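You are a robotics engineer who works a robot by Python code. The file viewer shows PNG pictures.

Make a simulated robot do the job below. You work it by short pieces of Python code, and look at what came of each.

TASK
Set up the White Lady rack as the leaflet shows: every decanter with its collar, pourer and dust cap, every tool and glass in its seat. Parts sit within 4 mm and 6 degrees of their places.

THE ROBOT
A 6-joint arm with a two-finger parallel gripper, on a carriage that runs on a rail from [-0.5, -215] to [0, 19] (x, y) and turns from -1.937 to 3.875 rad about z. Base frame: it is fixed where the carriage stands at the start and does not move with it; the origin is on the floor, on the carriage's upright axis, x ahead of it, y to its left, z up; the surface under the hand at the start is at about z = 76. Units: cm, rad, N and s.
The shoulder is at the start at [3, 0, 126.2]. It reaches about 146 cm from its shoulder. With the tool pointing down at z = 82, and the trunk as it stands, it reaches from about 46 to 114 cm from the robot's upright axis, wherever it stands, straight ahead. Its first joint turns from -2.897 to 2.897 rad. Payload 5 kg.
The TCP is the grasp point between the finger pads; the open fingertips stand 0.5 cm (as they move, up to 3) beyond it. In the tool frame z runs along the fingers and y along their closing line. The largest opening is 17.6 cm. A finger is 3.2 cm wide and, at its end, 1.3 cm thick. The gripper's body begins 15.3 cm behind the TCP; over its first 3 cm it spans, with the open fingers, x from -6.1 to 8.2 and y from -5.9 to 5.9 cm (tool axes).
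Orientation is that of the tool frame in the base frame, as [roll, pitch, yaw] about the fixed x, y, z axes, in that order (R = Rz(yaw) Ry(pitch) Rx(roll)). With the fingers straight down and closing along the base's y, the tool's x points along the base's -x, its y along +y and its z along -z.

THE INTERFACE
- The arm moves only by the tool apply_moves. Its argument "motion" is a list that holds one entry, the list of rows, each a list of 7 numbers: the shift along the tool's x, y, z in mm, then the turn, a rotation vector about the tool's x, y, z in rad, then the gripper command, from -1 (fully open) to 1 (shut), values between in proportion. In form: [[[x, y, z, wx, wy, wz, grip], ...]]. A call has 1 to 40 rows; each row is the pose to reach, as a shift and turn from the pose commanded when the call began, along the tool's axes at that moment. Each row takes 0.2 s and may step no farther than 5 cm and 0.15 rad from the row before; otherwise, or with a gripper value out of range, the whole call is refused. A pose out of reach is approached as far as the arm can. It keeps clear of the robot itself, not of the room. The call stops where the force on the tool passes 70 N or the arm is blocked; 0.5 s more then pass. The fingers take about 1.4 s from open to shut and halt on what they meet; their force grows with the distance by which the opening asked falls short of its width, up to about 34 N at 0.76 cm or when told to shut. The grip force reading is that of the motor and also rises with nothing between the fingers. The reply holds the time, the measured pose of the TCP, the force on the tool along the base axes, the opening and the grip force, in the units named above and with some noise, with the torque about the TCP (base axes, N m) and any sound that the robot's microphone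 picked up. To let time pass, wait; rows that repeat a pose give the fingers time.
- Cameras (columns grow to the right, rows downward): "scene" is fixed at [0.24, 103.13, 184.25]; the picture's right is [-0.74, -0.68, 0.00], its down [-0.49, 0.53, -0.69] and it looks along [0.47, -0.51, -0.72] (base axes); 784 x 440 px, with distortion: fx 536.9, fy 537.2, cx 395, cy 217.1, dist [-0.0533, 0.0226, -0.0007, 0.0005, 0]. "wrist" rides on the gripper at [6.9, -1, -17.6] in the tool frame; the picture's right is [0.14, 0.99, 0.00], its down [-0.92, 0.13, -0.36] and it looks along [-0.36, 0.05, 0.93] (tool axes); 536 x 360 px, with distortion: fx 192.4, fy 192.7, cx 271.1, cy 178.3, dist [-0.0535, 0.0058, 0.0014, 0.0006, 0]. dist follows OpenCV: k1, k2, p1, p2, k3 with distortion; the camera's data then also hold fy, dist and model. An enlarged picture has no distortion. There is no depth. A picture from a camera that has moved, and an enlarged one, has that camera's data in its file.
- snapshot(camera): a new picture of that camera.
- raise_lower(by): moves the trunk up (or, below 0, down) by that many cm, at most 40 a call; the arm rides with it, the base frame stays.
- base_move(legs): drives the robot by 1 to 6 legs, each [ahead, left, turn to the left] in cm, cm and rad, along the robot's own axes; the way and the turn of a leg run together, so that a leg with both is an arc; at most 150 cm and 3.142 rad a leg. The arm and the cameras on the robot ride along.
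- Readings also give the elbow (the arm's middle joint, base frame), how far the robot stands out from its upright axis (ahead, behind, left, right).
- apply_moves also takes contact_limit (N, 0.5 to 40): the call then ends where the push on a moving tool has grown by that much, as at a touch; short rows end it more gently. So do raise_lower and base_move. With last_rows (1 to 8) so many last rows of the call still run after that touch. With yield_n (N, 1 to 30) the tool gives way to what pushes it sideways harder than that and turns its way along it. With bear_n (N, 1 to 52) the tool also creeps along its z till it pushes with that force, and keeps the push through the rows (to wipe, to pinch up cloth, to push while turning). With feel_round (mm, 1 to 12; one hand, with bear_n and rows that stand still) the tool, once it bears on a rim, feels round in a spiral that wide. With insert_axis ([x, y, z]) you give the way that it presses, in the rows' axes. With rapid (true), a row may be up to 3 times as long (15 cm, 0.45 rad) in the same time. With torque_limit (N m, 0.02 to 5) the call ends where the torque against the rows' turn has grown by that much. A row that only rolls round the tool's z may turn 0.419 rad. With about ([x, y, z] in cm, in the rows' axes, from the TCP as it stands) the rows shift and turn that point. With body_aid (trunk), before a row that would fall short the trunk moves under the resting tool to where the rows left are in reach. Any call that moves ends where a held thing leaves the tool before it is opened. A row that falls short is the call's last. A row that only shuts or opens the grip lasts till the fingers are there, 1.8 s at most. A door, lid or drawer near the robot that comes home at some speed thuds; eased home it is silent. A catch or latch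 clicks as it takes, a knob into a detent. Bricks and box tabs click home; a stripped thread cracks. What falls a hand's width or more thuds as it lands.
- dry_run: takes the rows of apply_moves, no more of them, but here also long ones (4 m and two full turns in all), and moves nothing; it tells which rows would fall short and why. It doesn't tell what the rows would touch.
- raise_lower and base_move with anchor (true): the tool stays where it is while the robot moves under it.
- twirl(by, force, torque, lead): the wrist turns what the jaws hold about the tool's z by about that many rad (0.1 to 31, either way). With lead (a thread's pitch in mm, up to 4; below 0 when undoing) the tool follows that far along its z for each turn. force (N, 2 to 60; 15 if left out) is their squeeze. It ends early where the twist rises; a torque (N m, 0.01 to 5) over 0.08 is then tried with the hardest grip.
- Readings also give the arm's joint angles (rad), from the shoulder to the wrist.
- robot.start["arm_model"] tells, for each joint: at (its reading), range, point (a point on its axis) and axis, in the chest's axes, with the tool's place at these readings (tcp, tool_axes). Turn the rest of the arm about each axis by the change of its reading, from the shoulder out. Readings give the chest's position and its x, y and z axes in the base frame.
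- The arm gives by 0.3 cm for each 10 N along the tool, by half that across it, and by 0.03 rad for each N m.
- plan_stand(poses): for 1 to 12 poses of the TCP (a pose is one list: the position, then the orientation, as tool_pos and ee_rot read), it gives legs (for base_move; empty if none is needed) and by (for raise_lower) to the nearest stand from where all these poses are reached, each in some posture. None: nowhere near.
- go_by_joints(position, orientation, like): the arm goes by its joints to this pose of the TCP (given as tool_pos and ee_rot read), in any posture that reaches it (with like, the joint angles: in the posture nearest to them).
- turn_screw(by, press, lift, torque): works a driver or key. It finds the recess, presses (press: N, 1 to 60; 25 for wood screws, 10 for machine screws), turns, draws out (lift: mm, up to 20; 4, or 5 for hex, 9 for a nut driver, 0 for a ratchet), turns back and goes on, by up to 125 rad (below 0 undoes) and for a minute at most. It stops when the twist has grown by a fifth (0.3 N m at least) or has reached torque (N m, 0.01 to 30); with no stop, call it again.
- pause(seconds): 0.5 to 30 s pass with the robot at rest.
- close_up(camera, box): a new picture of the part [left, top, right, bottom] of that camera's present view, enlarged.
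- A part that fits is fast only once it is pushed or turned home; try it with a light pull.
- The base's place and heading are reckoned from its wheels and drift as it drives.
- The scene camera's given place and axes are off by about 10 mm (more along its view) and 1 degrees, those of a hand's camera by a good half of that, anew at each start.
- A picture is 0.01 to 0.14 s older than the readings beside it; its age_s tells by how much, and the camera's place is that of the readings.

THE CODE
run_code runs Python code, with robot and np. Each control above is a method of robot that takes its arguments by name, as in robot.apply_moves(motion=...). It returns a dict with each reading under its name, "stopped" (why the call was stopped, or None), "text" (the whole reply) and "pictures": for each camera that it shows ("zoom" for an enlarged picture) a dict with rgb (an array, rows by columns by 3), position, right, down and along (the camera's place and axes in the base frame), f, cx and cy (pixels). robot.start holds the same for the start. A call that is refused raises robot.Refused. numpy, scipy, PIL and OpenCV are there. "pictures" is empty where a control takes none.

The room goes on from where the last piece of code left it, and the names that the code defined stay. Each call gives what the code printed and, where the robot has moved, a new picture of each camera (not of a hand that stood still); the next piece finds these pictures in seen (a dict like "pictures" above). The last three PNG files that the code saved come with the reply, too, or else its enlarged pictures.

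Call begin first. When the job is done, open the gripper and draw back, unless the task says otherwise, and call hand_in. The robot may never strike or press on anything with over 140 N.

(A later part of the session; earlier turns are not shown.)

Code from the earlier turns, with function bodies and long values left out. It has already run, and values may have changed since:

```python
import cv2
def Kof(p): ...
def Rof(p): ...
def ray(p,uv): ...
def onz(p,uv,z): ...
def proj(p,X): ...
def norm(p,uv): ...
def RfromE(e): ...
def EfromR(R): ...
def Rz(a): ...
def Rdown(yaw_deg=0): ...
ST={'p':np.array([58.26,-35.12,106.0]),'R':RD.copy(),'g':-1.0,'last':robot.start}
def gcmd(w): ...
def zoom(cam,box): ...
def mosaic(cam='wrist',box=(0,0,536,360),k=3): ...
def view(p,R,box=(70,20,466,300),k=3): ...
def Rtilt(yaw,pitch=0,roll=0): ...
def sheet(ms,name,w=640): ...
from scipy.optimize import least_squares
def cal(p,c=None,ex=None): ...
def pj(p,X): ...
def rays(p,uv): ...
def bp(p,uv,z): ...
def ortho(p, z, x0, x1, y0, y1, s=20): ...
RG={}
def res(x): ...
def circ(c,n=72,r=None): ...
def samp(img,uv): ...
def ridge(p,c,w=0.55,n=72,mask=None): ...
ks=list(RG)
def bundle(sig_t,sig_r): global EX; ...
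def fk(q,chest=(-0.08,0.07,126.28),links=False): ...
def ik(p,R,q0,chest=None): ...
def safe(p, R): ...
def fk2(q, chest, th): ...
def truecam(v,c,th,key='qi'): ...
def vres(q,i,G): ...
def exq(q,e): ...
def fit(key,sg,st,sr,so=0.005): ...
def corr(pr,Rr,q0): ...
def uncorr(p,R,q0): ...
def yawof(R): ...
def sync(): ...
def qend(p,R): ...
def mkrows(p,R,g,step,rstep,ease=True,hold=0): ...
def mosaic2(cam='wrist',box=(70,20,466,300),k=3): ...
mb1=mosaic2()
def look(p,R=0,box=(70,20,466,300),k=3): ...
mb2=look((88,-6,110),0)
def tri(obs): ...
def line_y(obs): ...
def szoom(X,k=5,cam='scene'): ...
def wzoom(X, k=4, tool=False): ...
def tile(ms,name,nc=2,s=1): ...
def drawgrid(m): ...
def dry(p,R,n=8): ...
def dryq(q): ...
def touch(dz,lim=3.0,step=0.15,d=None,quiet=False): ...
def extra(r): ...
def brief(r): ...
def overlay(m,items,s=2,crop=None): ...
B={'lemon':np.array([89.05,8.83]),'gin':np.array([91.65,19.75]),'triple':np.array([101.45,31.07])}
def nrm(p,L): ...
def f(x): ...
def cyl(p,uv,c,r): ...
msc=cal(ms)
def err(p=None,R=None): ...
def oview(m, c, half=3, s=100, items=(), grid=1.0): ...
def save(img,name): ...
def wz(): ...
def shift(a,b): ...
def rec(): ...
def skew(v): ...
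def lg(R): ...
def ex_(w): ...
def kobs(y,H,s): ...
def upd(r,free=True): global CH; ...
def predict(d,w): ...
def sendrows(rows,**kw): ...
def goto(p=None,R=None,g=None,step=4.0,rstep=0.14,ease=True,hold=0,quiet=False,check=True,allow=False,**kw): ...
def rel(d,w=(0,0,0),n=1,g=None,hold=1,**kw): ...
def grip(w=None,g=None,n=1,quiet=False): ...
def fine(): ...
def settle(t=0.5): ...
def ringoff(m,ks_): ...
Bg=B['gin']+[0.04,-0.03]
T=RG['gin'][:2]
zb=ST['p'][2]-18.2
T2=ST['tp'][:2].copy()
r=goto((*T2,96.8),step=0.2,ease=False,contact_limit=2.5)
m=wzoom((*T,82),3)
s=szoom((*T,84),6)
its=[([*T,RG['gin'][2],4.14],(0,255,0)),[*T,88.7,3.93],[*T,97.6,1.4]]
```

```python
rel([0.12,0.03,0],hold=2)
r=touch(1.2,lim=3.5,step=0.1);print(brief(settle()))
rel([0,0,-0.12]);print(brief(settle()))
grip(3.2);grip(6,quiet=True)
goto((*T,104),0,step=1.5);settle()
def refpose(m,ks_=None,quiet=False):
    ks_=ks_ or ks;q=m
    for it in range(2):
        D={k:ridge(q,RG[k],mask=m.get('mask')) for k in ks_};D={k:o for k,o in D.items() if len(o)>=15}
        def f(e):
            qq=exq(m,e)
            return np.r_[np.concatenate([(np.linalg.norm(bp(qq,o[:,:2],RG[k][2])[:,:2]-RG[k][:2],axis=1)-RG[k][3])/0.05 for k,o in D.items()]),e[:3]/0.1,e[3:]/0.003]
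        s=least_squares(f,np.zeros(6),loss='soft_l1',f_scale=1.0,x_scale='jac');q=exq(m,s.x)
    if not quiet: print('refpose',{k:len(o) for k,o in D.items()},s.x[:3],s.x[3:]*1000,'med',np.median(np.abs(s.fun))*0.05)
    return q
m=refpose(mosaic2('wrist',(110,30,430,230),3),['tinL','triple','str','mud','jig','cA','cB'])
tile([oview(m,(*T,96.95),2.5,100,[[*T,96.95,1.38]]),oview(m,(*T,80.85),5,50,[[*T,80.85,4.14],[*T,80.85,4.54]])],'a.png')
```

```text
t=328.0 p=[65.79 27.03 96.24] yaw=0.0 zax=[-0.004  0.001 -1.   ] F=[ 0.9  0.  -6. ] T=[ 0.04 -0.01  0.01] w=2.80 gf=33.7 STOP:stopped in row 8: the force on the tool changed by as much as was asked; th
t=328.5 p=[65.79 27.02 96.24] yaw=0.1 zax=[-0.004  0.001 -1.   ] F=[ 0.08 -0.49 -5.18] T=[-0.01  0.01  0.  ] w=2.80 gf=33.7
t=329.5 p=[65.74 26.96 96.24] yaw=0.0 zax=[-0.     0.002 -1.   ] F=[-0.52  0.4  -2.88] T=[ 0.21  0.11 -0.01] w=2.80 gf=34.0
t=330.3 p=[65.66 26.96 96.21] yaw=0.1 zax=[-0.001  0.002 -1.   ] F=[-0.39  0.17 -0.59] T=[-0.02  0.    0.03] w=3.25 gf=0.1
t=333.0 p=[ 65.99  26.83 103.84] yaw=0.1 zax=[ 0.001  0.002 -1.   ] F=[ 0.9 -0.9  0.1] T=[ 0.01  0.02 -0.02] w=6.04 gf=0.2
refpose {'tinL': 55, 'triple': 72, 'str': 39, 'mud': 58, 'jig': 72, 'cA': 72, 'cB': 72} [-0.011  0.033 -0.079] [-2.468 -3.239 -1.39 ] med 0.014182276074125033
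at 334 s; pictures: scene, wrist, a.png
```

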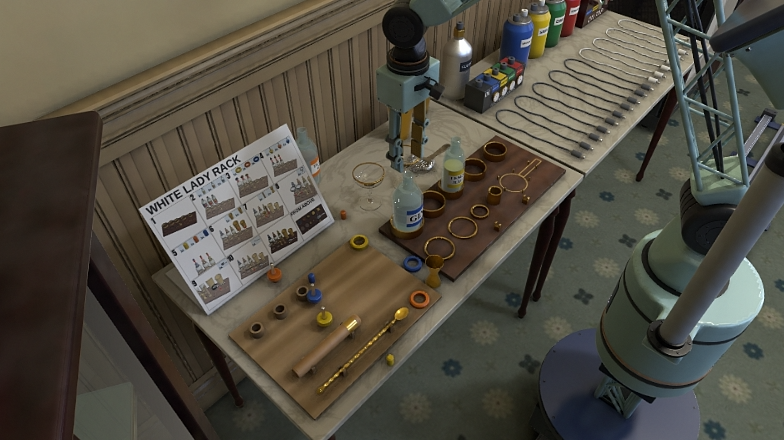

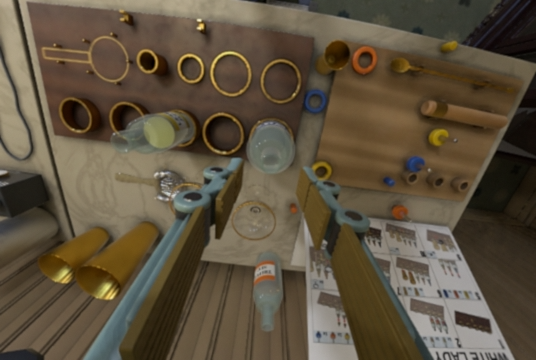

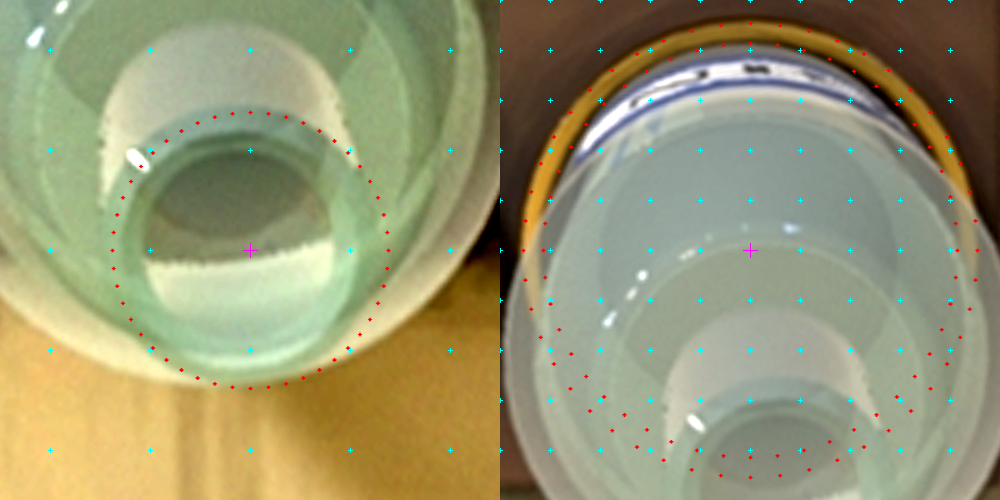

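```python
goto((70,24,112),0,g=-1,quiet=True)
w1=look((84,24,122),Rtilt(0,-35,0),(137,30,405,358),2)
w2=look((84,24,106),Rtilt(0,-48,0),(137,30,405,358),2)
def planex(p,x,y0,y1,z0,z1,s=15):
    zs=np.arange(z1,z0,-1/s);ys=np.arange(y1,y0,-1/s)
    Z,Y=np.meshgrid(zs,ys,indexing='ij');uv=pj(p,np.stack([np.full(Z.shape,x),Y,Z],-1)).astype(np.float32)
    return cv2.remap(p['rgb'],uv[...,0],uv[...,1],cv2.INTER_LINEAR)
def ncc(a,b):
    a=cv2.cvtColor(a,cv2.COLOR_RGB2GRAY).astype(np.float32);b=cv2.cvtColor(b,cv2.COLOR_RGB2GRAY).astype(np.float32)
    a=a-cv2.GaussianBlur(a,(0,0),6);b=b-cv2.GaussianBlur(b,(0,0),6);return (a*b).sum()/np.sqrt((a*a).sum()*(b*b).sum())
print([(x,round(float(ncc(planex(mb1,x,2,18,84,104),planex(mb2,x,2,18,84,104))),2)) for x in np.arange(105,110.1,0.25).tolist()])
tile([w1,w2],'a.png')
tile([planex(p,106,14,34,100,135,22) for p in (w1,w2,msc)],'b.png',3)
```

```text
t=337.5 p=[ 83.96  24.05 122.11] yaw=-0.1 zax=[ 0.576 -0.002 -0.817] F=[-0.08  0.03  0.08] T=[ 0.02  0.   -0.02] w=17.55 gf=0.0
t=340.4 p=[ 84.03  23.96 105.97] yaw=-0.1 zax=[ 0.744 -0.003 -0.668] F=[-0.01 -0.11  0.2 ] T=[ 0.02  0.03 -0.02] w=17.55 gf=0.0
[(105.0, 0.08), (105.25, -0.1), (105.5, -0.01), (105.75, 0.24), (106.0, -0.15), (106.25, -0.02), (106.5, 0.09), (106.75, -0.04), (107.0, -0.01), (107.25, -0.02), (107.5, -0.13), (107.75, -0.03), (108.0, 0.34), (108.25, 0.09), (108.5, -0.53), (108.75, -0.21), (109.0, 0.77), (109.25, 0.41), (109.5, -0.6), (109.75, -0.42), (110.0, 0.35)]
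at 340 s; pictures: scene, wrist, a.png, b.png
```

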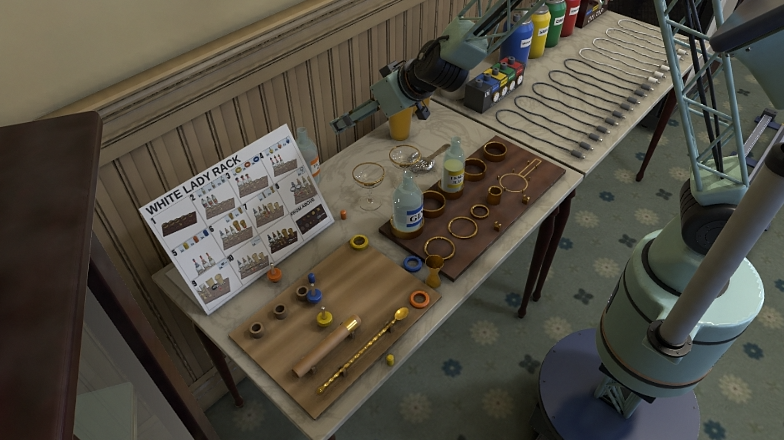

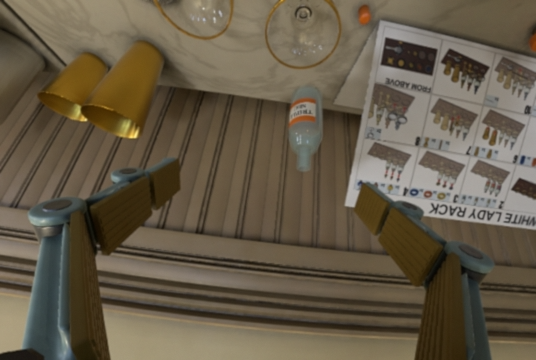

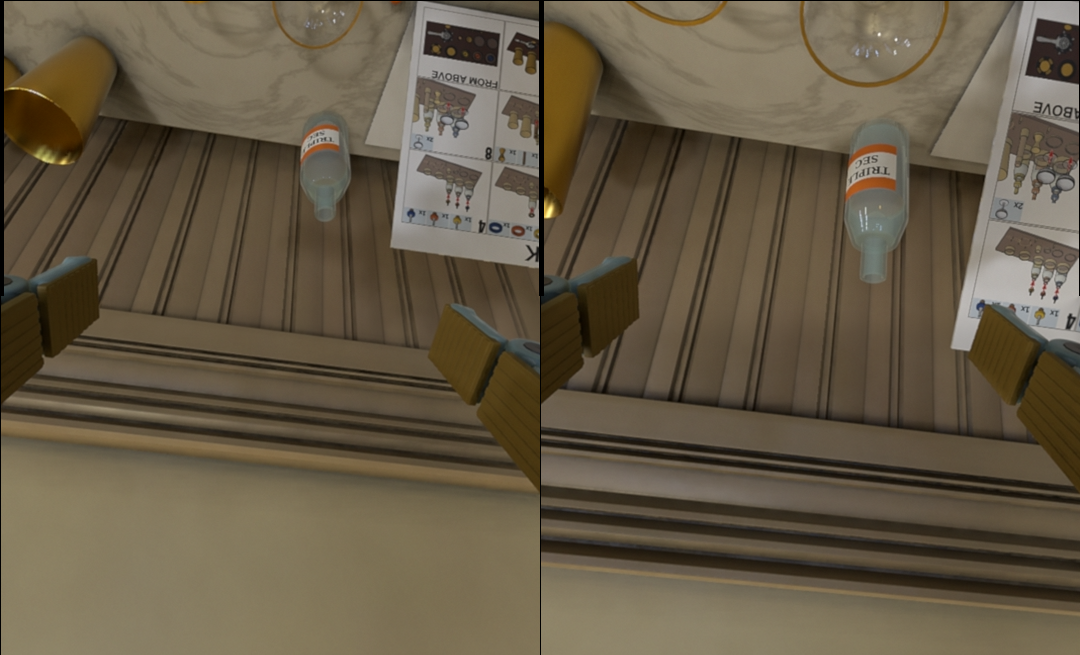

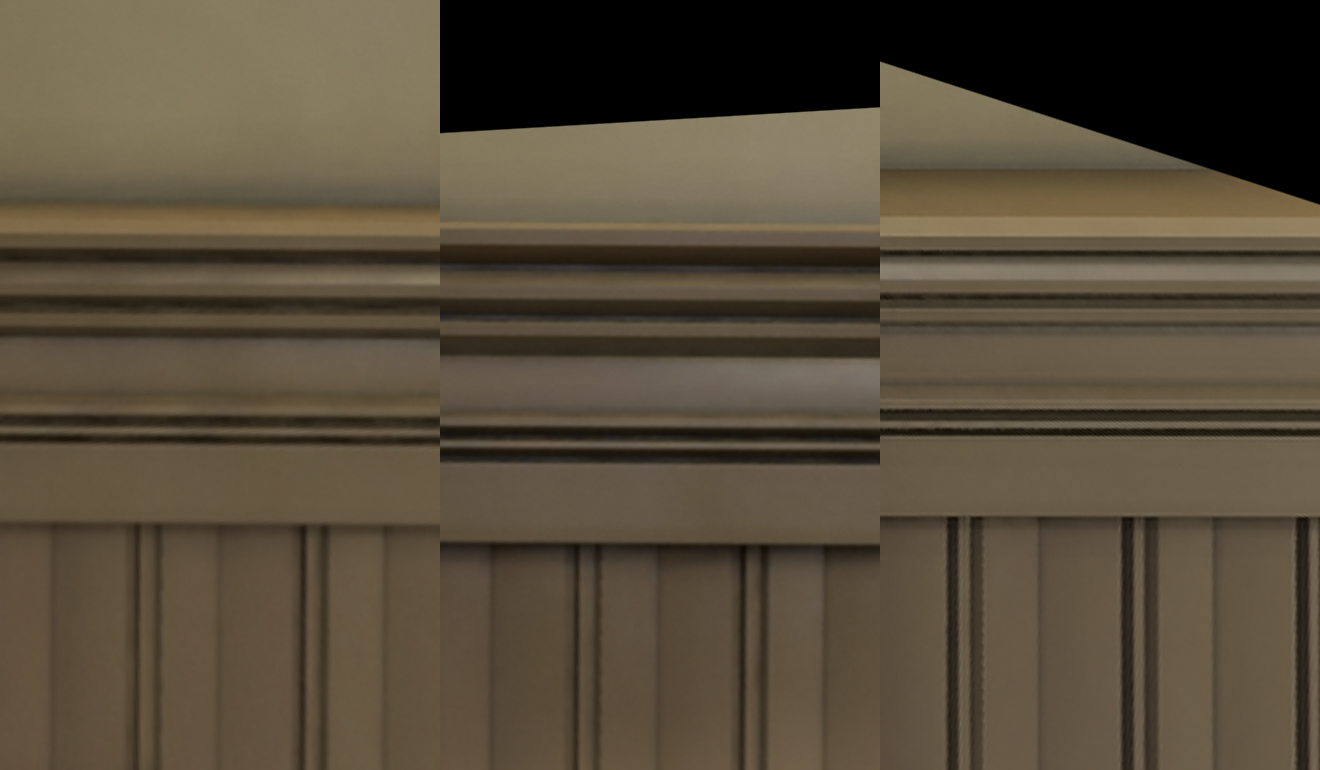

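```python
Rt=Rtilt(38,-25,0);print(Rt[:,2])
Pg=np.array([*B['triple'],94.95]);Pg[:2]-=1.2*Rt[:2,2]
goto((86,22,110),Rtilt(0,-25,0),g=gcmd(6),quiet=True)
goto(Pg-Rt[:,2]*14,Rt,quiet=True)
r=goto(Pg-Rt[:,2]*6.5,Rt,step=1.5,contact_limit=5);fine()
m=wzoom((*B['triple'],95.55),4);s=szoom((98,31,100),3)
tile([m,oview(m,(*B['triple'],95.55),2.5,100,[[*B['triple'],95.55,1.38]]),s],'a.png',3)
```

```text
[ 0.333  0.26  -0.906]
t=348.0 p=[ 98.92  29.04 100.91] yaw=37.9 zax=[ 0.336  0.26  -0.905] F=[0.4 0.3 0.2] T=[ 0.02  0.01 -0.01] w=6.03 gf=0.2
fine e [0.003 0.009 0.036] w [-0.133  2.869  1.893] sd [0.034 0.035 0.043]
at 349 s; pictures: scene, wrist, a.png
```

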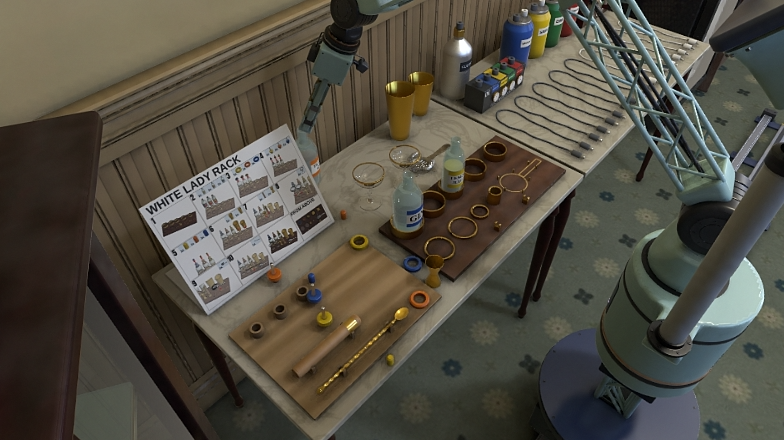

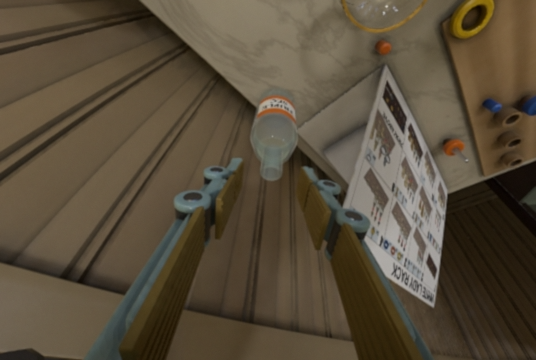

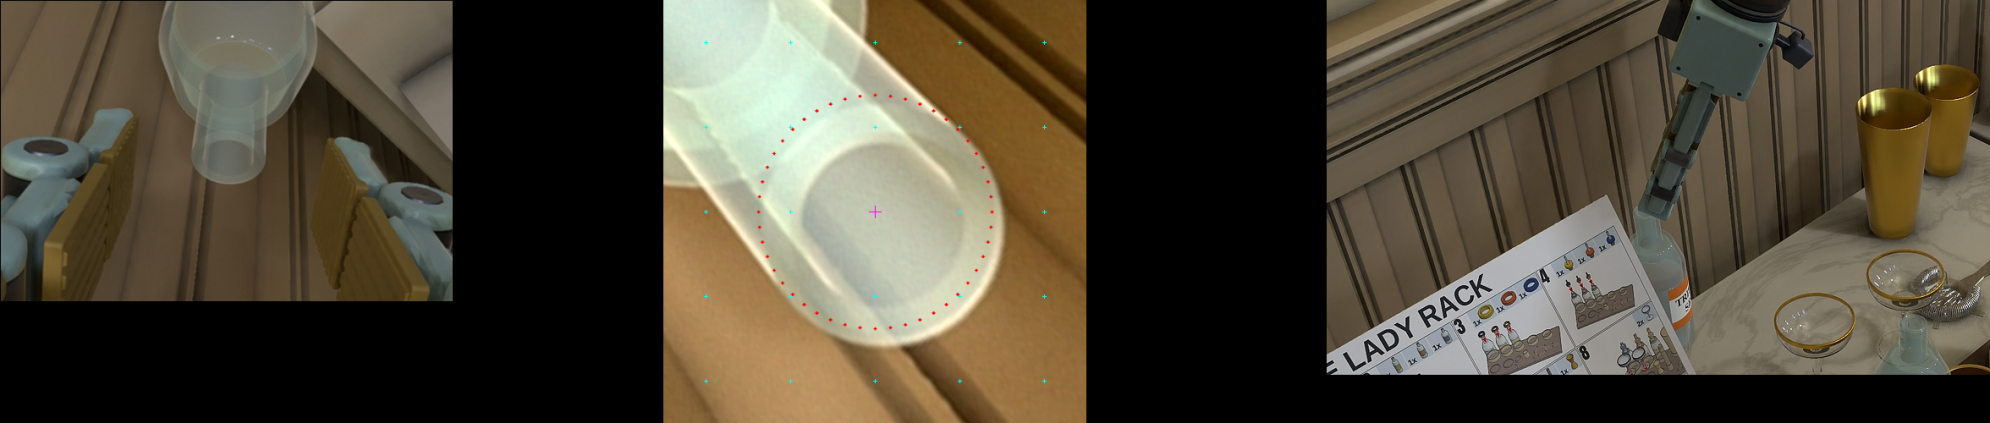

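```python
Pg[:2]+=[0.1,0.07]
r=goto(Pg,Rt,step=1.0,contact_limit=4);assert not r['stopped'];fine()
grip(3.3,quiet=True);grip(g=1);r=settle();print(brief(r));zg=ST['p'][2]
assert 2.5<r['grip_width']<2.9
goto(Pg+[0,0,2],step=0.6,quiet=True);r=settle(1.0);print(brief(r))
assert r['mean force'][2]<-3
r=goto(Pg+[-6,-6,4],step=1.5,contact_limit=5);assert not r['stopped']
s=szoom((95,25,90),3);save(s['rgb'],'a.png')
```

```text
t=352.4 p=[101.13  30.85  94.96] yaw=37.9 zax=[ 0.335  0.259 -0.906] F=[ 0.4 -0.1  0.1] T=[0.01 0.01 0.01] w=6.03 gf=0.1
fine e [ 0.015 -0.015 -0.011] w [-0.634  2.166  2.492] sd [0.036 0.036 0.048]
t=354.8 p=[101.12  30.89  94.86] yaw=37.9 zax=[ 0.335  0.26  -0.906] F=[-0.69  1.03  0.16] T=[0.07 0.03 0.03] w=4.54 gf=33.6
t=355.3 p=[101.12  30.89  94.86] yaw=37.9 zax=[ 0.335  0.26  -0.906] F=[-0.82  0.83  0.39] T=[ 0.04  0.04 -0.01] w=4.54 gf=33.7
Traceback (most recent call last):
  File "code44", line 5, in <module>
    assert 2.5<r['grip_width']<2.9
           ^^^^^^^^^^^^^^^^^^^^^^^
AssertionError
at 355 s; pictures: scene, wrist
```

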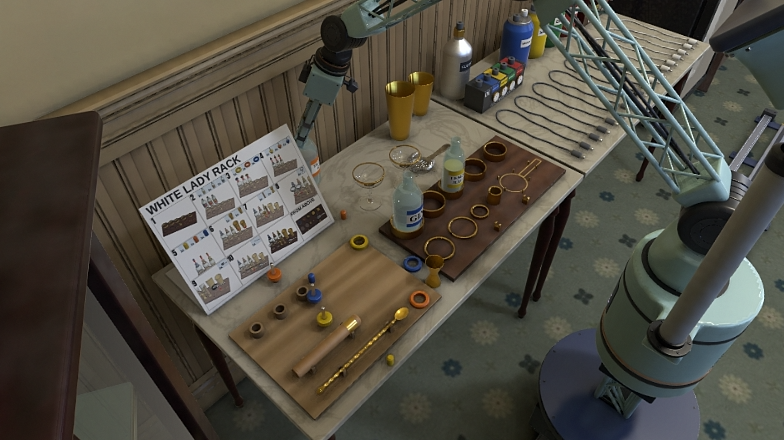

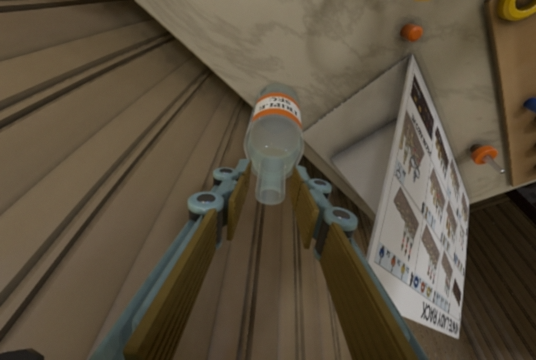

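```python
grip(5.0,quiet=True);grip(6);Pg[2]+=0.75
goto(Pg,Rt,step=0.5,quiet=True);fine()
m=wzoom((*B['triple'],95.55),4)
grip(3.3);r=ST['last']
if r['grip_force']<3: grip(g=1)
r=settle();print(brief(r));zg=ST['p'][2]
m2=wzoom((*B['triple'],93),3)
tile([m,oview(m,(*B['triple'],95.55),2.5,100,[[*B['triple'],95.55,1.38]]),m2],'a.png',3)
```

```text
t=356.5 p=[101.12  30.89  94.86] yaw=37.9 zax=[ 0.335  0.26  -0.906] F=[ 0.03 -0.22  0.41] T=[ 0.01 -0.02  0.01] w=5.96 gf=0.0
fine e [-0.046  0.01   0.02 ] w [-0.503  1.823  1.981] sd [0.033 0.033 0.057]
t=359.4 p=[101.21  30.82  95.69] yaw=38.2 zax=[ 0.334  0.262 -0.905] F=[-0.08 -0.06  0.28] T=[ 0.01 -0.02 -0.05] w=3.27 gf=0.1
t=360.2 p=[101.2   30.83  95.69] yaw=38.3 zax=[ 0.335  0.262 -0.905] F=[-0.47  0.26 -0.29] T=[ 0.06 -0.03  0.02] w=2.80 gf=33.6
t=360.7 p=[101.21  30.82  95.69] yaw=38.3 zax=[ 0.335  0.262 -0.905] F=[-0.17  0.63  0.06] T=[-0.02  0.02  0.03] w=2.80 gf=33.5
at 361 s; pictures: scene, wrist, a.png
```

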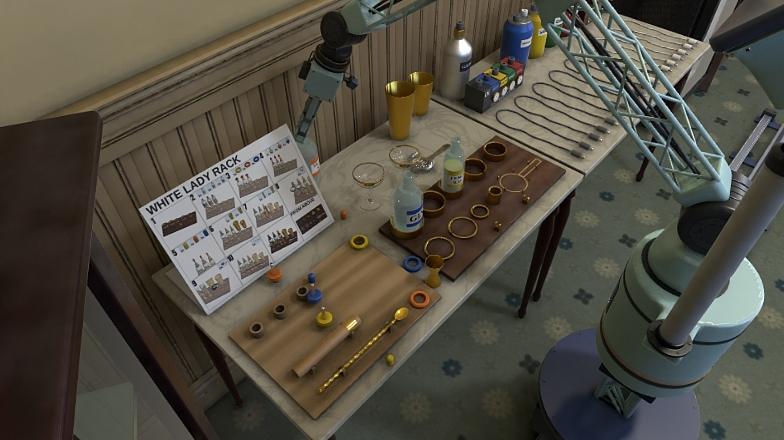

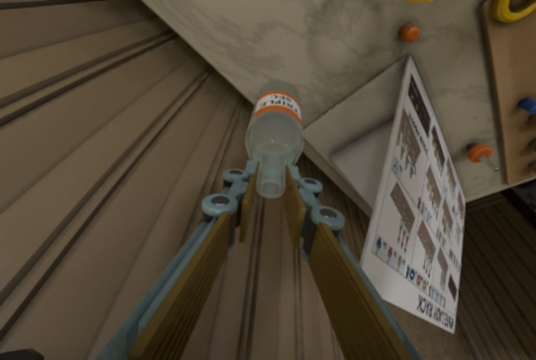

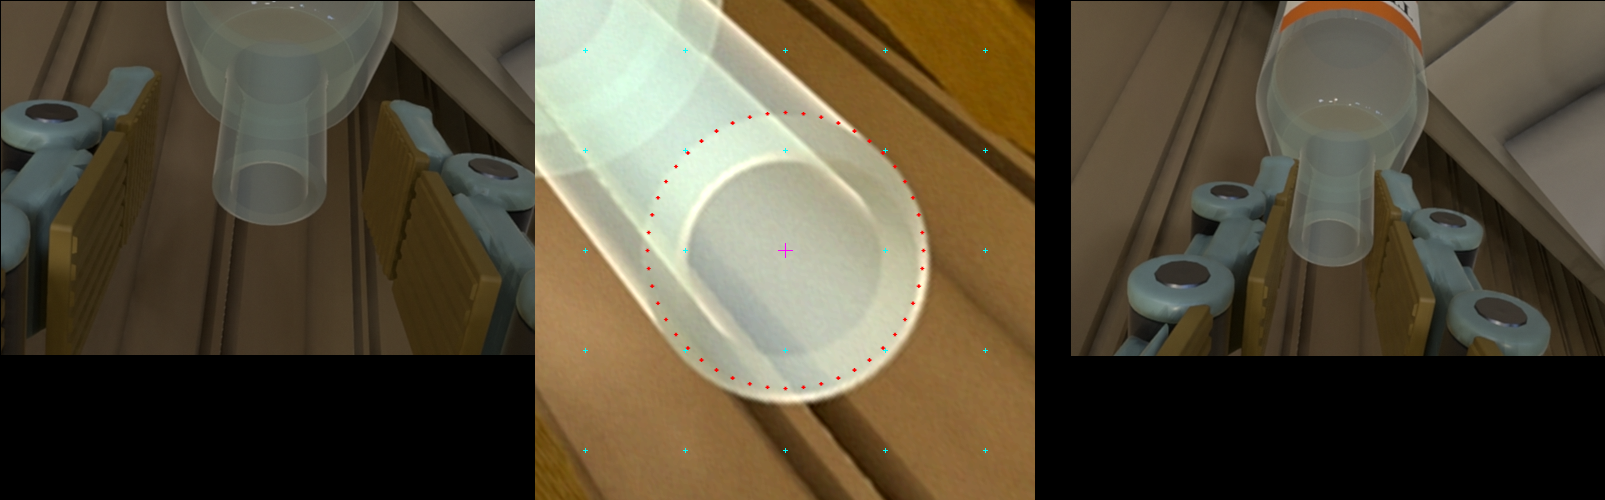

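```python
goto(Pg+[0,0,2],step=0.6,quiet=True);r=settle(1.0);print(brief(r))
assert r['mean force'][2]<-3
r=goto(Pg+[-6,-6,4],step=1.5,contact_limit=5);assert not r['stopped']
goto((93,23,114),step=2.5,quiet=True)
T=RG['triple'][:2];Rp=Rtilt(0,-25,0)
goto((84,T[1],114),Rp,step=2.5,rstep=0.1,quiet=True)
goto((T[0]-0.43,T[1],114),Rp,step=2.5,quiet=True)
goto((T[0]-0.43,T[1],100.6),Rp,step=2);fine();print(brief(settle()))
m=refpose(mosaic2('wrist',(180,10,360,190),3),['str','mud','jig','cA','cB']);s=szoom((*T,84),6)
ringoff(m,['triple'])
zb=ST['p'][2]-19.15
its=[[*T,zb+0.3,3.53],([*T,RG['gin'][2],3.75],(0,255,0)),([*T,RG['gin'][2],4.15],(0,255,0))]
save(overlay(m,its,2.5),'a.png');save(overlay(s,its),'b.png')
```

```text
t=363.4 p=[101.12  30.8   97.7 ] yaw=38.3 zax=[ 0.333  0.262 -0.906] F=[ 0.22 -0.03 -4.92] T=[-0.01  0.03  0.01] w=2.80 gf=33.7
t=367.5 p=[95.14 24.83 99.87] yaw=37.9 zax=[ 0.332  0.257 -0.908] F=[-0.9 -0.5 -5. ] T=[0.01 0.06 0.03] w=2.80 gf=33.1
Traceback (most recent call last):
  File "code46", line 9, in <module>
    goto((T[0]-0.43,T[1],100.6),Rp,step=2);fine();print(brief(settle()))
    ~~~~^^^^^^^^^^^^^^^^^^^^^^^^^^^^^^^^^^
  File "code37", line 56, in goto
    if not t.startswith('every'): raise RuntimeError(t)
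                                  ^^^^^^^^^^^^^^^^^^^^^
RuntimeError: would fall short: row 3, 4, 5, 6, 7, 8, 9, 10 (row 3: the arm would meet the robot's body; short by 0.3 cm and 0.0 rad; another posture of the arm reaches the last pose; with body_aid the robot looks for a place from which the rows are in reach)
at 375 s; pictures: scene, wrist
```

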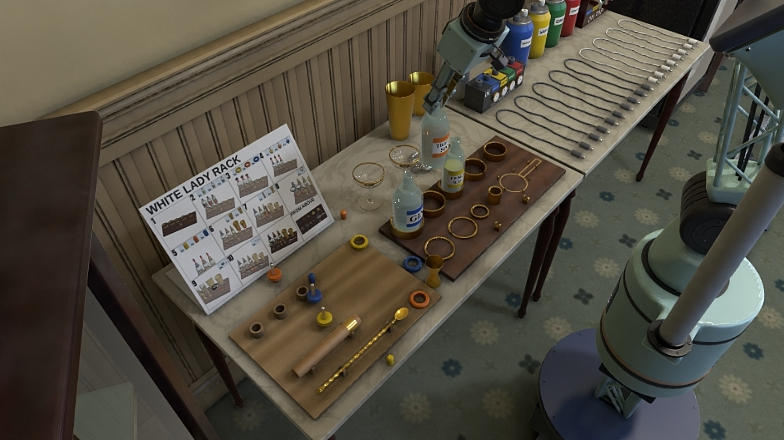

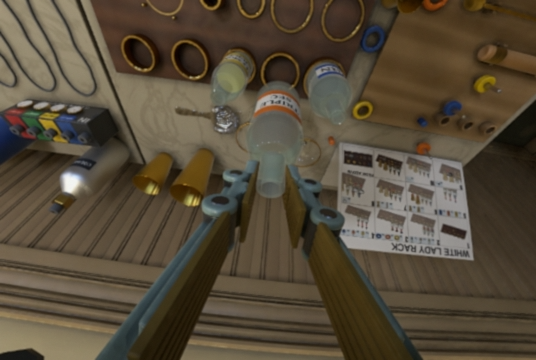

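```python
print(ST['q'])
for y in (4,8,12,16,20):
    Rp=Rtilt(y,-25,0);P=np.r_[T-0.43*np.array([np.cos(np.radians(y)),np.sin(np.radians(y))]),96.5]
    print(y,dry(P,Rp,10)[:90],safe(P,Rp))
```

```text
[-0.334  0.117  0.     2.117 -0.287  0.521  0.552]
4 would fall short: row 3, 4, 5, 6, 7, 8, 9, 10 (row 3: the arm would meet the robot's body; (np.True_, (array([2.531, 1.588, 0.245, 1.961, 1.521, 1.881]), np.float64(0.1317705260694477), array([-0.316,  0.314,  0.   ,  2.32 , -0.901,  0.132,  1.121])))
8 would fall short: row 3, 4, 5, 6, 7, 8, 9, 10 (row 3: the arm would meet the robot's body; (np.True_, (array([2.532, 1.588, 0.241, 2.127, 1.523, 2.126]), np.float64(0.09865113841918455), array([-0.297,  0.312,  0.   ,  2.325, -0.736,  0.099,  0.876])))
12 would fall short: row 4, 5 (row 4: the arm would meet the robot's body; short by 1.0 cm an (np.False_, (array([2.534, 1.587, 0.239, 2.466, 1.525, 2.47 ]), np.float64(0.07402136981170394), array([-0.277,  0.311,  0.   ,  2.327, -0.396,  0.074,  0.457])))
16 every row is in reach (np.False_, (array([2.535, 1.587, 0.238, 2.589, 1.526, 2.482]), np.float64(0.06798976075074185), array([-0.257,  0.311,  0.   ,  2.327,  0.137,  0.068, -0.157])))
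20 every row is in reach (np.True_, (array([2.537, 1.587, 0.24 , 2.272, 1.528, 2.312]), np.float64(0.08463586123185471), array([-0.237,  0.311,  0.   ,  2.326,  0.59 ,  0.085, -0.69 ])))
at 375 s; pictures: scene, wrist
```

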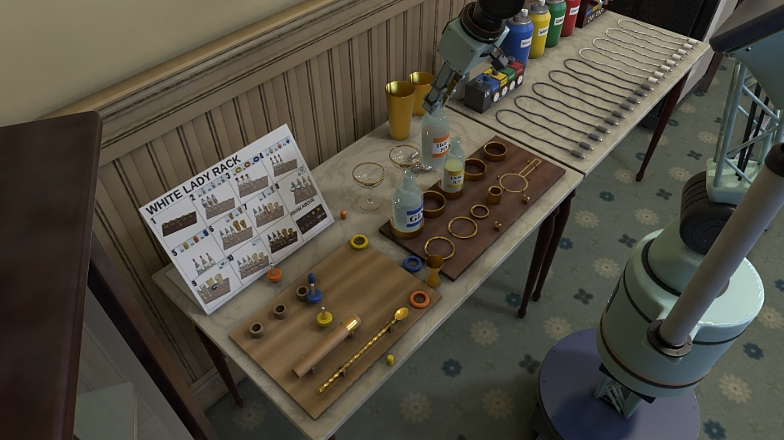

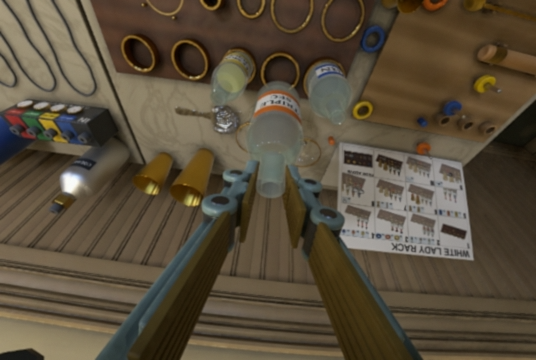

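```python
Rp=Rtilt(0,-25,0)
goto((80,T[1],114),Rp,step=2.5,quiet=True);goto((91,19,114),Rp,step=2.5,quiet=True)
goto((91,19,96.6),Rp,step=2);settle()
r=touch(1.6,lim=3.5,step=0.1);assert r['stopped'];print(brief(settle()))
rel([0,0,-0.12]);print(brief(settle()))
grip(3.2);grip(6.5,quiet=True)
goto(ST['p']-Rp[:,2]*8,Rp,step=1.5,quiet=True)
Bt=np.array([91.43,19.0])
goto((*Bt,103),0,quiet=True);goto((*Bt,100),0);fine()
m=wzoom((*Bt,92),4);m2=wzoom((*Bt,84),4)
tile([m2,oview(m,(*Bt,95.55),2.5,100,[[*Bt,95.55,1.38]])],'a.png')
```

```text
t=382.1 p=[91.07 19.02 96.51] yaw=0.1 zax=[ 0.42   0.002 -0.908] F=[ 0.1 -0.2 -5.8] T=[-0.01 -0.01  0.02] w=2.80 gf=33.5
t=385.9 p=[91.01 19.03 95.57] yaw=0.1 zax=[ 0.421 -0.001 -0.907] F=[ 0.2 -0.5 -4.7] T=[-0.04  0.    0.04] w=2.80 gf=33.6 STOP:stopped in row 14: the force on the tool changed by as much as was asked; t
t=386.4 p=[91.01 19.03 95.57] yaw=0.1 zax=[ 0.42  -0.001 -0.907] F=[-0.39 -0.37 -3.2 ] T=[-0.07  0.   -0.02] w=2.80 gf=33.2
t=387.5 p=[90.94 18.94 95.58] yaw=0.2 zax=[ 0.422  0.001 -0.907] F=[-0.06 -0.34 -0.33] T=[-0.09 -0.15  0.02] w=2.80 gf=33.5
t=388.9 p=[90.95 18.93 95.61] yaw=0.2 zax=[ 0.421  0.001 -0.907] F=[ 0.09  0.12 -1.12] T=[-0.03 -0.01  0.02] w=3.23 gf=0.0
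t=394.2 p=[91.43 19.06 99.97] yaw=-0.2 zax=[-0.001 -0.001 -1.   ] F=[-0.3 -0.6  0.6] T=[-0.01 -0.04 -0.04] w=6.53 gf=0.0
fine e [ 0.003 -0.046  0.029] w [ 0.597 -0.052  1.941] sd [0.034 0.034 0.051]
at 395 s; pictures: scene, wrist, a.png
```

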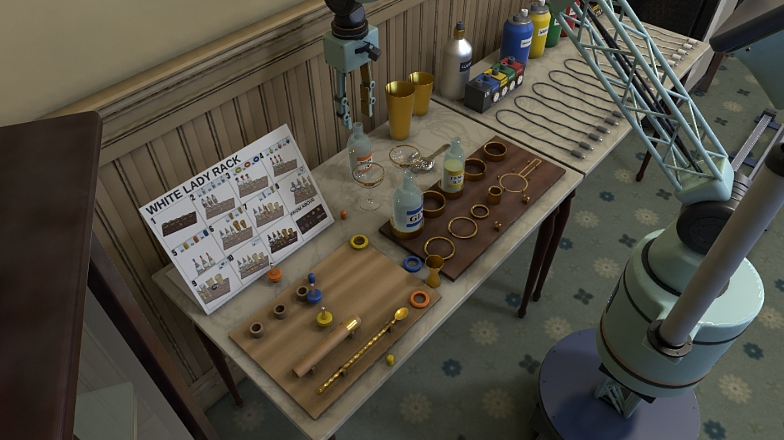

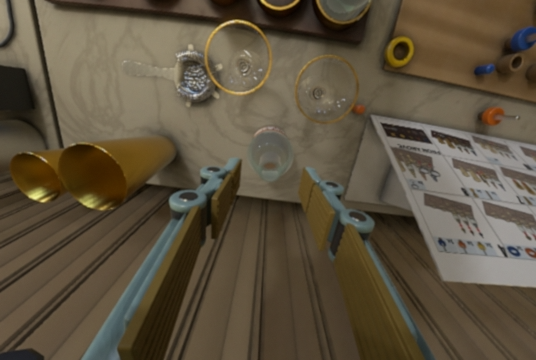

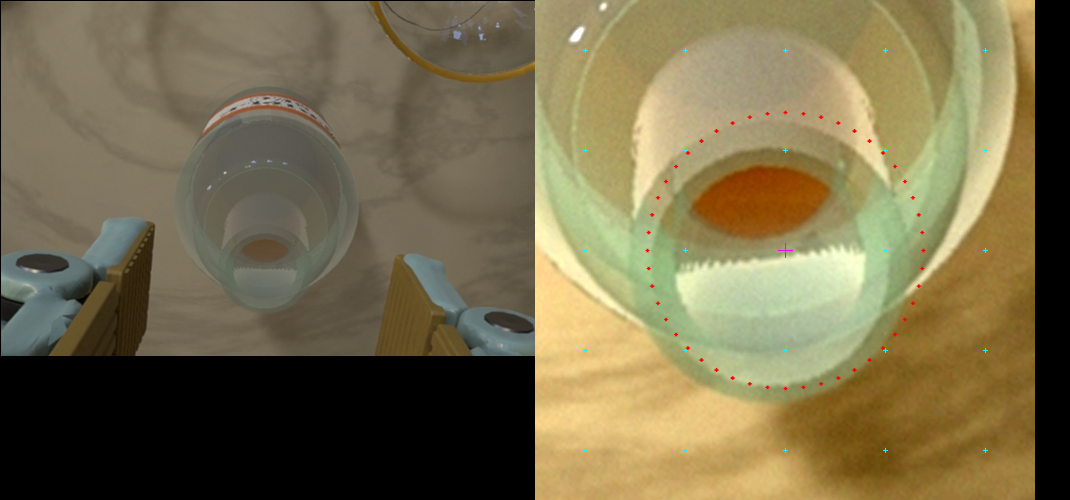

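```python
Bt=Bt+[0.12,-0.17]
r=goto((*Bt,94.95),step=1.2,contact_limit=6);assert not r['stopped'];fine()
grip(3.3,quiet=True);grip(g=1);r=settle();print(brief(r));zg=ST['p'][2]
assert 2.5<r['grip_width']<2.9
goto((*Bt,97),step=0.6,quiet=True);r=settle(1.0);print(brief(r))
assert r['mean force'][2]<-3
goto((*Bt,112),step=2.5,quiet=True)
goto((80,T[1],112),0,step=2.5,quiet=True);goto((*T,112),0,step=2.5,quiet=True)
goto((*T,99.8),0,step=2);fine();print(brief(settle()))
m=refpose(mosaic2('wrist',(180,40,360,220),3),['str','mud','jig','cA','cB','triple']);s=szoom((*T,84),6)
zb=ST['p'][2]-(zg-76.55)
its=[[*T,zb+0.3,3.53],([*T,RG['gin'][2],3.75],(0,255,0)),([*T,RG['gin'][2],4.15],(0,255,0))]
save(overlay(m,its,2.5),'a.png');save(overlay(s,its),'b.png')
```

```text
t=397.9 p=[91.55 18.83 94.89] yaw=-0.2 zax=[-0.001 -0.001 -1.   ] F=[-0.1 -0.2 -0.3] T=[0.   0.03 0.03] w=6.53 gf=0.1
fine e [ 0.079 -0.017  0.008] w [ 0.796 -1.321  2.371] sd [0.032 0.032 0.044]
t=400.7 p=[91.47 18.86 94.95] yaw=-0.1 zax=[-0.    -0.001 -1.   ] F=[ 0.01  0.37 -0.09] T=[0.03 0.04 0.01] w=2.83 gf=33.8
t=401.2 p=[91.47 18.85 94.95] yaw=-0.1 zax=[-0.    -0.001 -1.   ] F=[ 0.04  1.08 -0.3 ] T=[-0.01  0.05 -0.02] w=2.83 gf=33.8
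t=403.9 p=[91.62 18.78 96.95] yaw=-0.2 zax=[-0.    -0.001 -1.   ] F=[-0.14 -0.07 -4.77] T=[ 0.01 -0.01  0.  ] w=2.83 gf=33.5
t=412.6 p=[66.   16.87 99.74] yaw=-0.1 zax=[-0.    -0.001 -1.   ] F=[-0.6  0.2 -5. ] T=[0.01 0.01 0.  ] w=2.83 gf=33.4
fine e [-0.016 -0.028 -0.02 ] w [ 0.521 -0.271  1.351] sd [0.033 0.034 0.041]
t=414.3 p=[65.98 16.91 99.82] yaw=-0.1 zax=[-0.    -0.001 -1.   ] F=[ 0.07 -0.19 -4.76] T=[ 0.01 -0.02 -0.01] w=2.83 gf=33.4
refpose {'mud': 69, 'jig': 72, 'cA': 72, 'cB': 72, 'triple': 37} [-0.035  0.028  0.051] [ 0.878  1.134 -3.675] med 0.013978305117245404
at 414 s; pictures: scene, wrist, a.png, b.png
```

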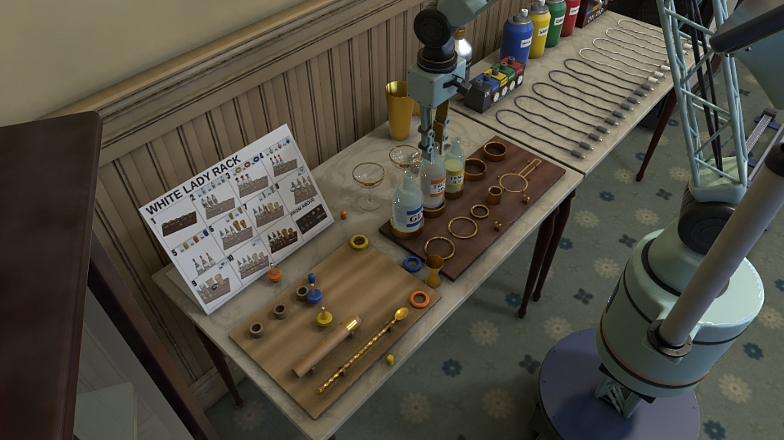

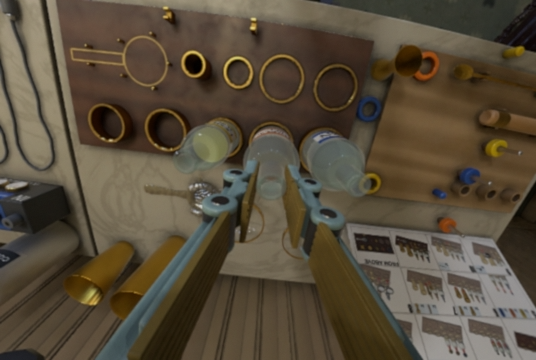

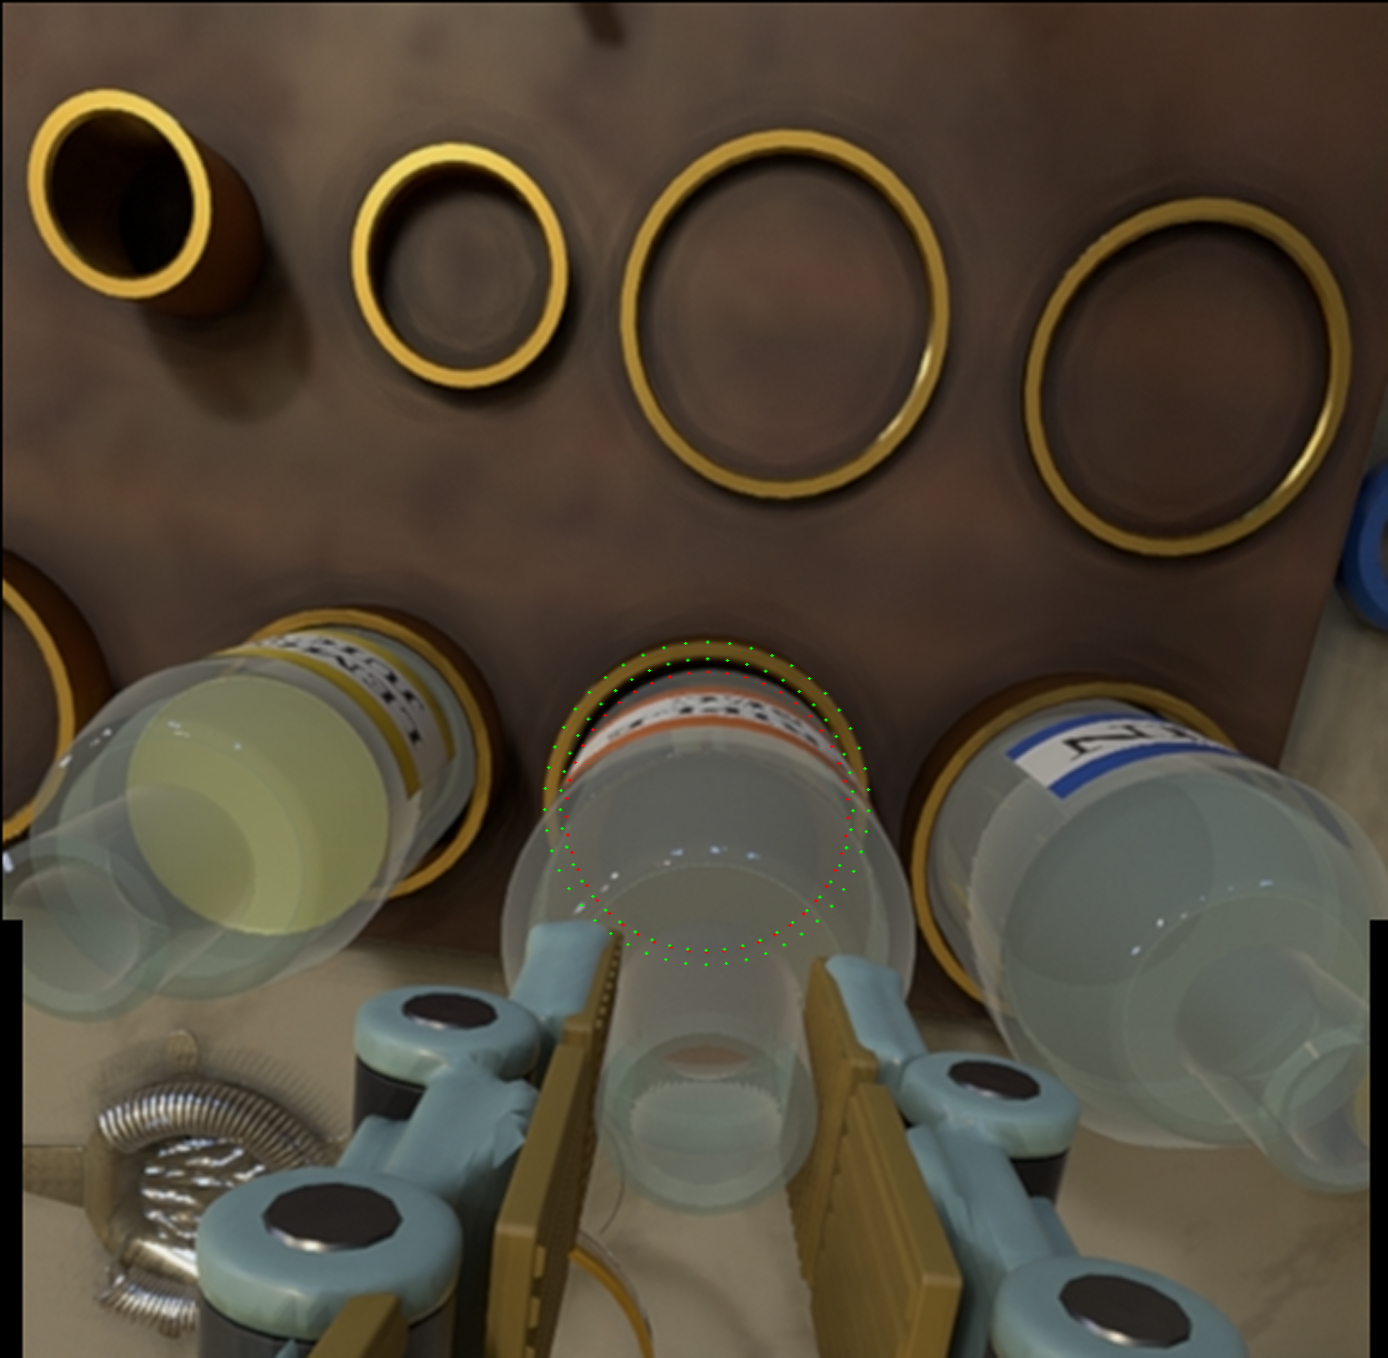

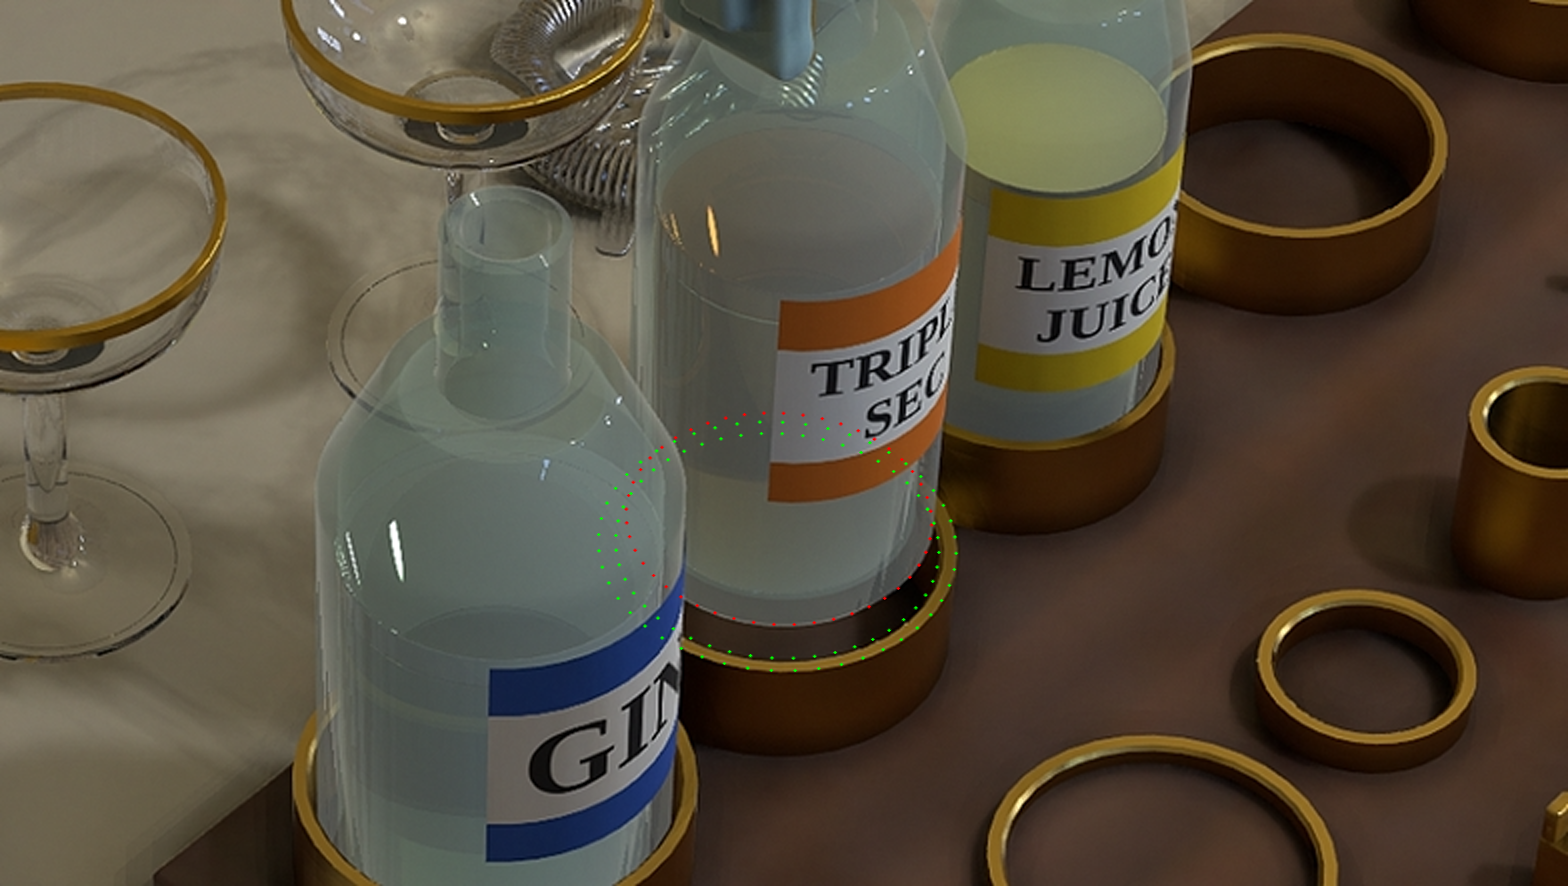

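```python
rel([0.05,-0.03,0],hold=1);T2=ST['tp'][:2].copy()
r=goto((*T2,97.0),step=0.2,ease=False,contact_limit=2.5);assert not r['stopped'];settle()
r=touch(1.2,lim=3.5,step=0.1);assert r['stopped'];print(brief(settle()))
rel([0,0,-0.12]);print(brief(settle()))
grip(3.2);grip(6,quiet=True)
goto((*T,104),0,step=1.5,quiet=True)
FK=['tinS','tinL','str','mud','jig','cA','cB']
def lookr(p,R,box=(110,10,430,240),k=3,ks_=FK):
    goto(p,R,quiet=True);settle(0.7);return refpose(mosaic2('wrist',box,k),ks_)
goto((68,12,106),0,g=-1,quiet=True)
n1=lookr((72,12,103),0);n2=lookr((72,24,103),0);n3=lookr((64,16,103),0,box=(110,40,430,270))
ims=[]
for k in ('lemon','triple','gin'):
    c=RG[k][:2]
    ims+=[oview(n,(*c,97.0),2,100,[[*c,97.0,1.4],[*c,97.0,0.97]]) for n in (n1,n2,n3)]
tile(ims,'a.png',3);save(n3['rgb'],'b.png')
```

```text
t=418.3 p=[65.95 16.85 96.97] yaw=-0.1 zax=[-0. -0. -1.] F=[-0.1  0.  -4.7] T=[-0.02 -0.04  0.  ] w=2.83 gf=33.3
t=421.1 p=[65.99 16.9  96.36] yaw=-0.1 zax=[-0. -0. -1.] F=[-0.1  0.2 -4. ] T=[ 0.   -0.02  0.03] w=2.83 gf=33.6 STOP:stopped in row 9: the force on the tool changed by as much as was asked; th
t=421.6 p=[66.   16.9  96.36] yaw=-0.1 zax=[-0.    -0.001 -1.   ] F=[-0.13 -0.27 -4.15] T=[ 0.04 -0.03 -0.02] w=2.83 gf=34.0
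t=422.8 p=[66.01 16.86 96.27] yaw=-0.1 zax=[-0.     0.002 -1.   ] F=[-0.37  1.5  -0.07] T=[0.1  0.03 0.01] w=2.83 gf=33.8
t=424.4 p=[66.02 16.86 96.27] yaw=-0.1 zax=[-0.     0.002 -1.   ] F=[-0.14  0.23 -0.73] T=[ 0.    0.01 -0.03] w=3.25 gf=0.0
refpose {'tinS': 72, 'tinL': 72, 'str': 60, 'mud': 72, 'jig': 72, 'cA': 72, 'cB': 72} [-0.074 -0.005 -0.126] [ 0.664 -1.397 -1.741] med 0.011351228141381564
refpose {'tinL': 57, 'str': 34, 'mud': 61, 'jig': 72, 'cA': 72, 'cB': 72} [-0.071  0.138  0.005] [-1.211 -5.823  0.525] med 0.012504521400772295
refpose {'tinS': 72, 'tinL': 72, 'str': 71, 'mud': 66, 'jig': 72, 'cA': 72, 'cB': 72} [-0.004 -0.155  0.057] [-2.506 -0.14   1.696] med 0.011594947008515932
at 434 s; pictures: scene, wrist, a.png, b.png
```

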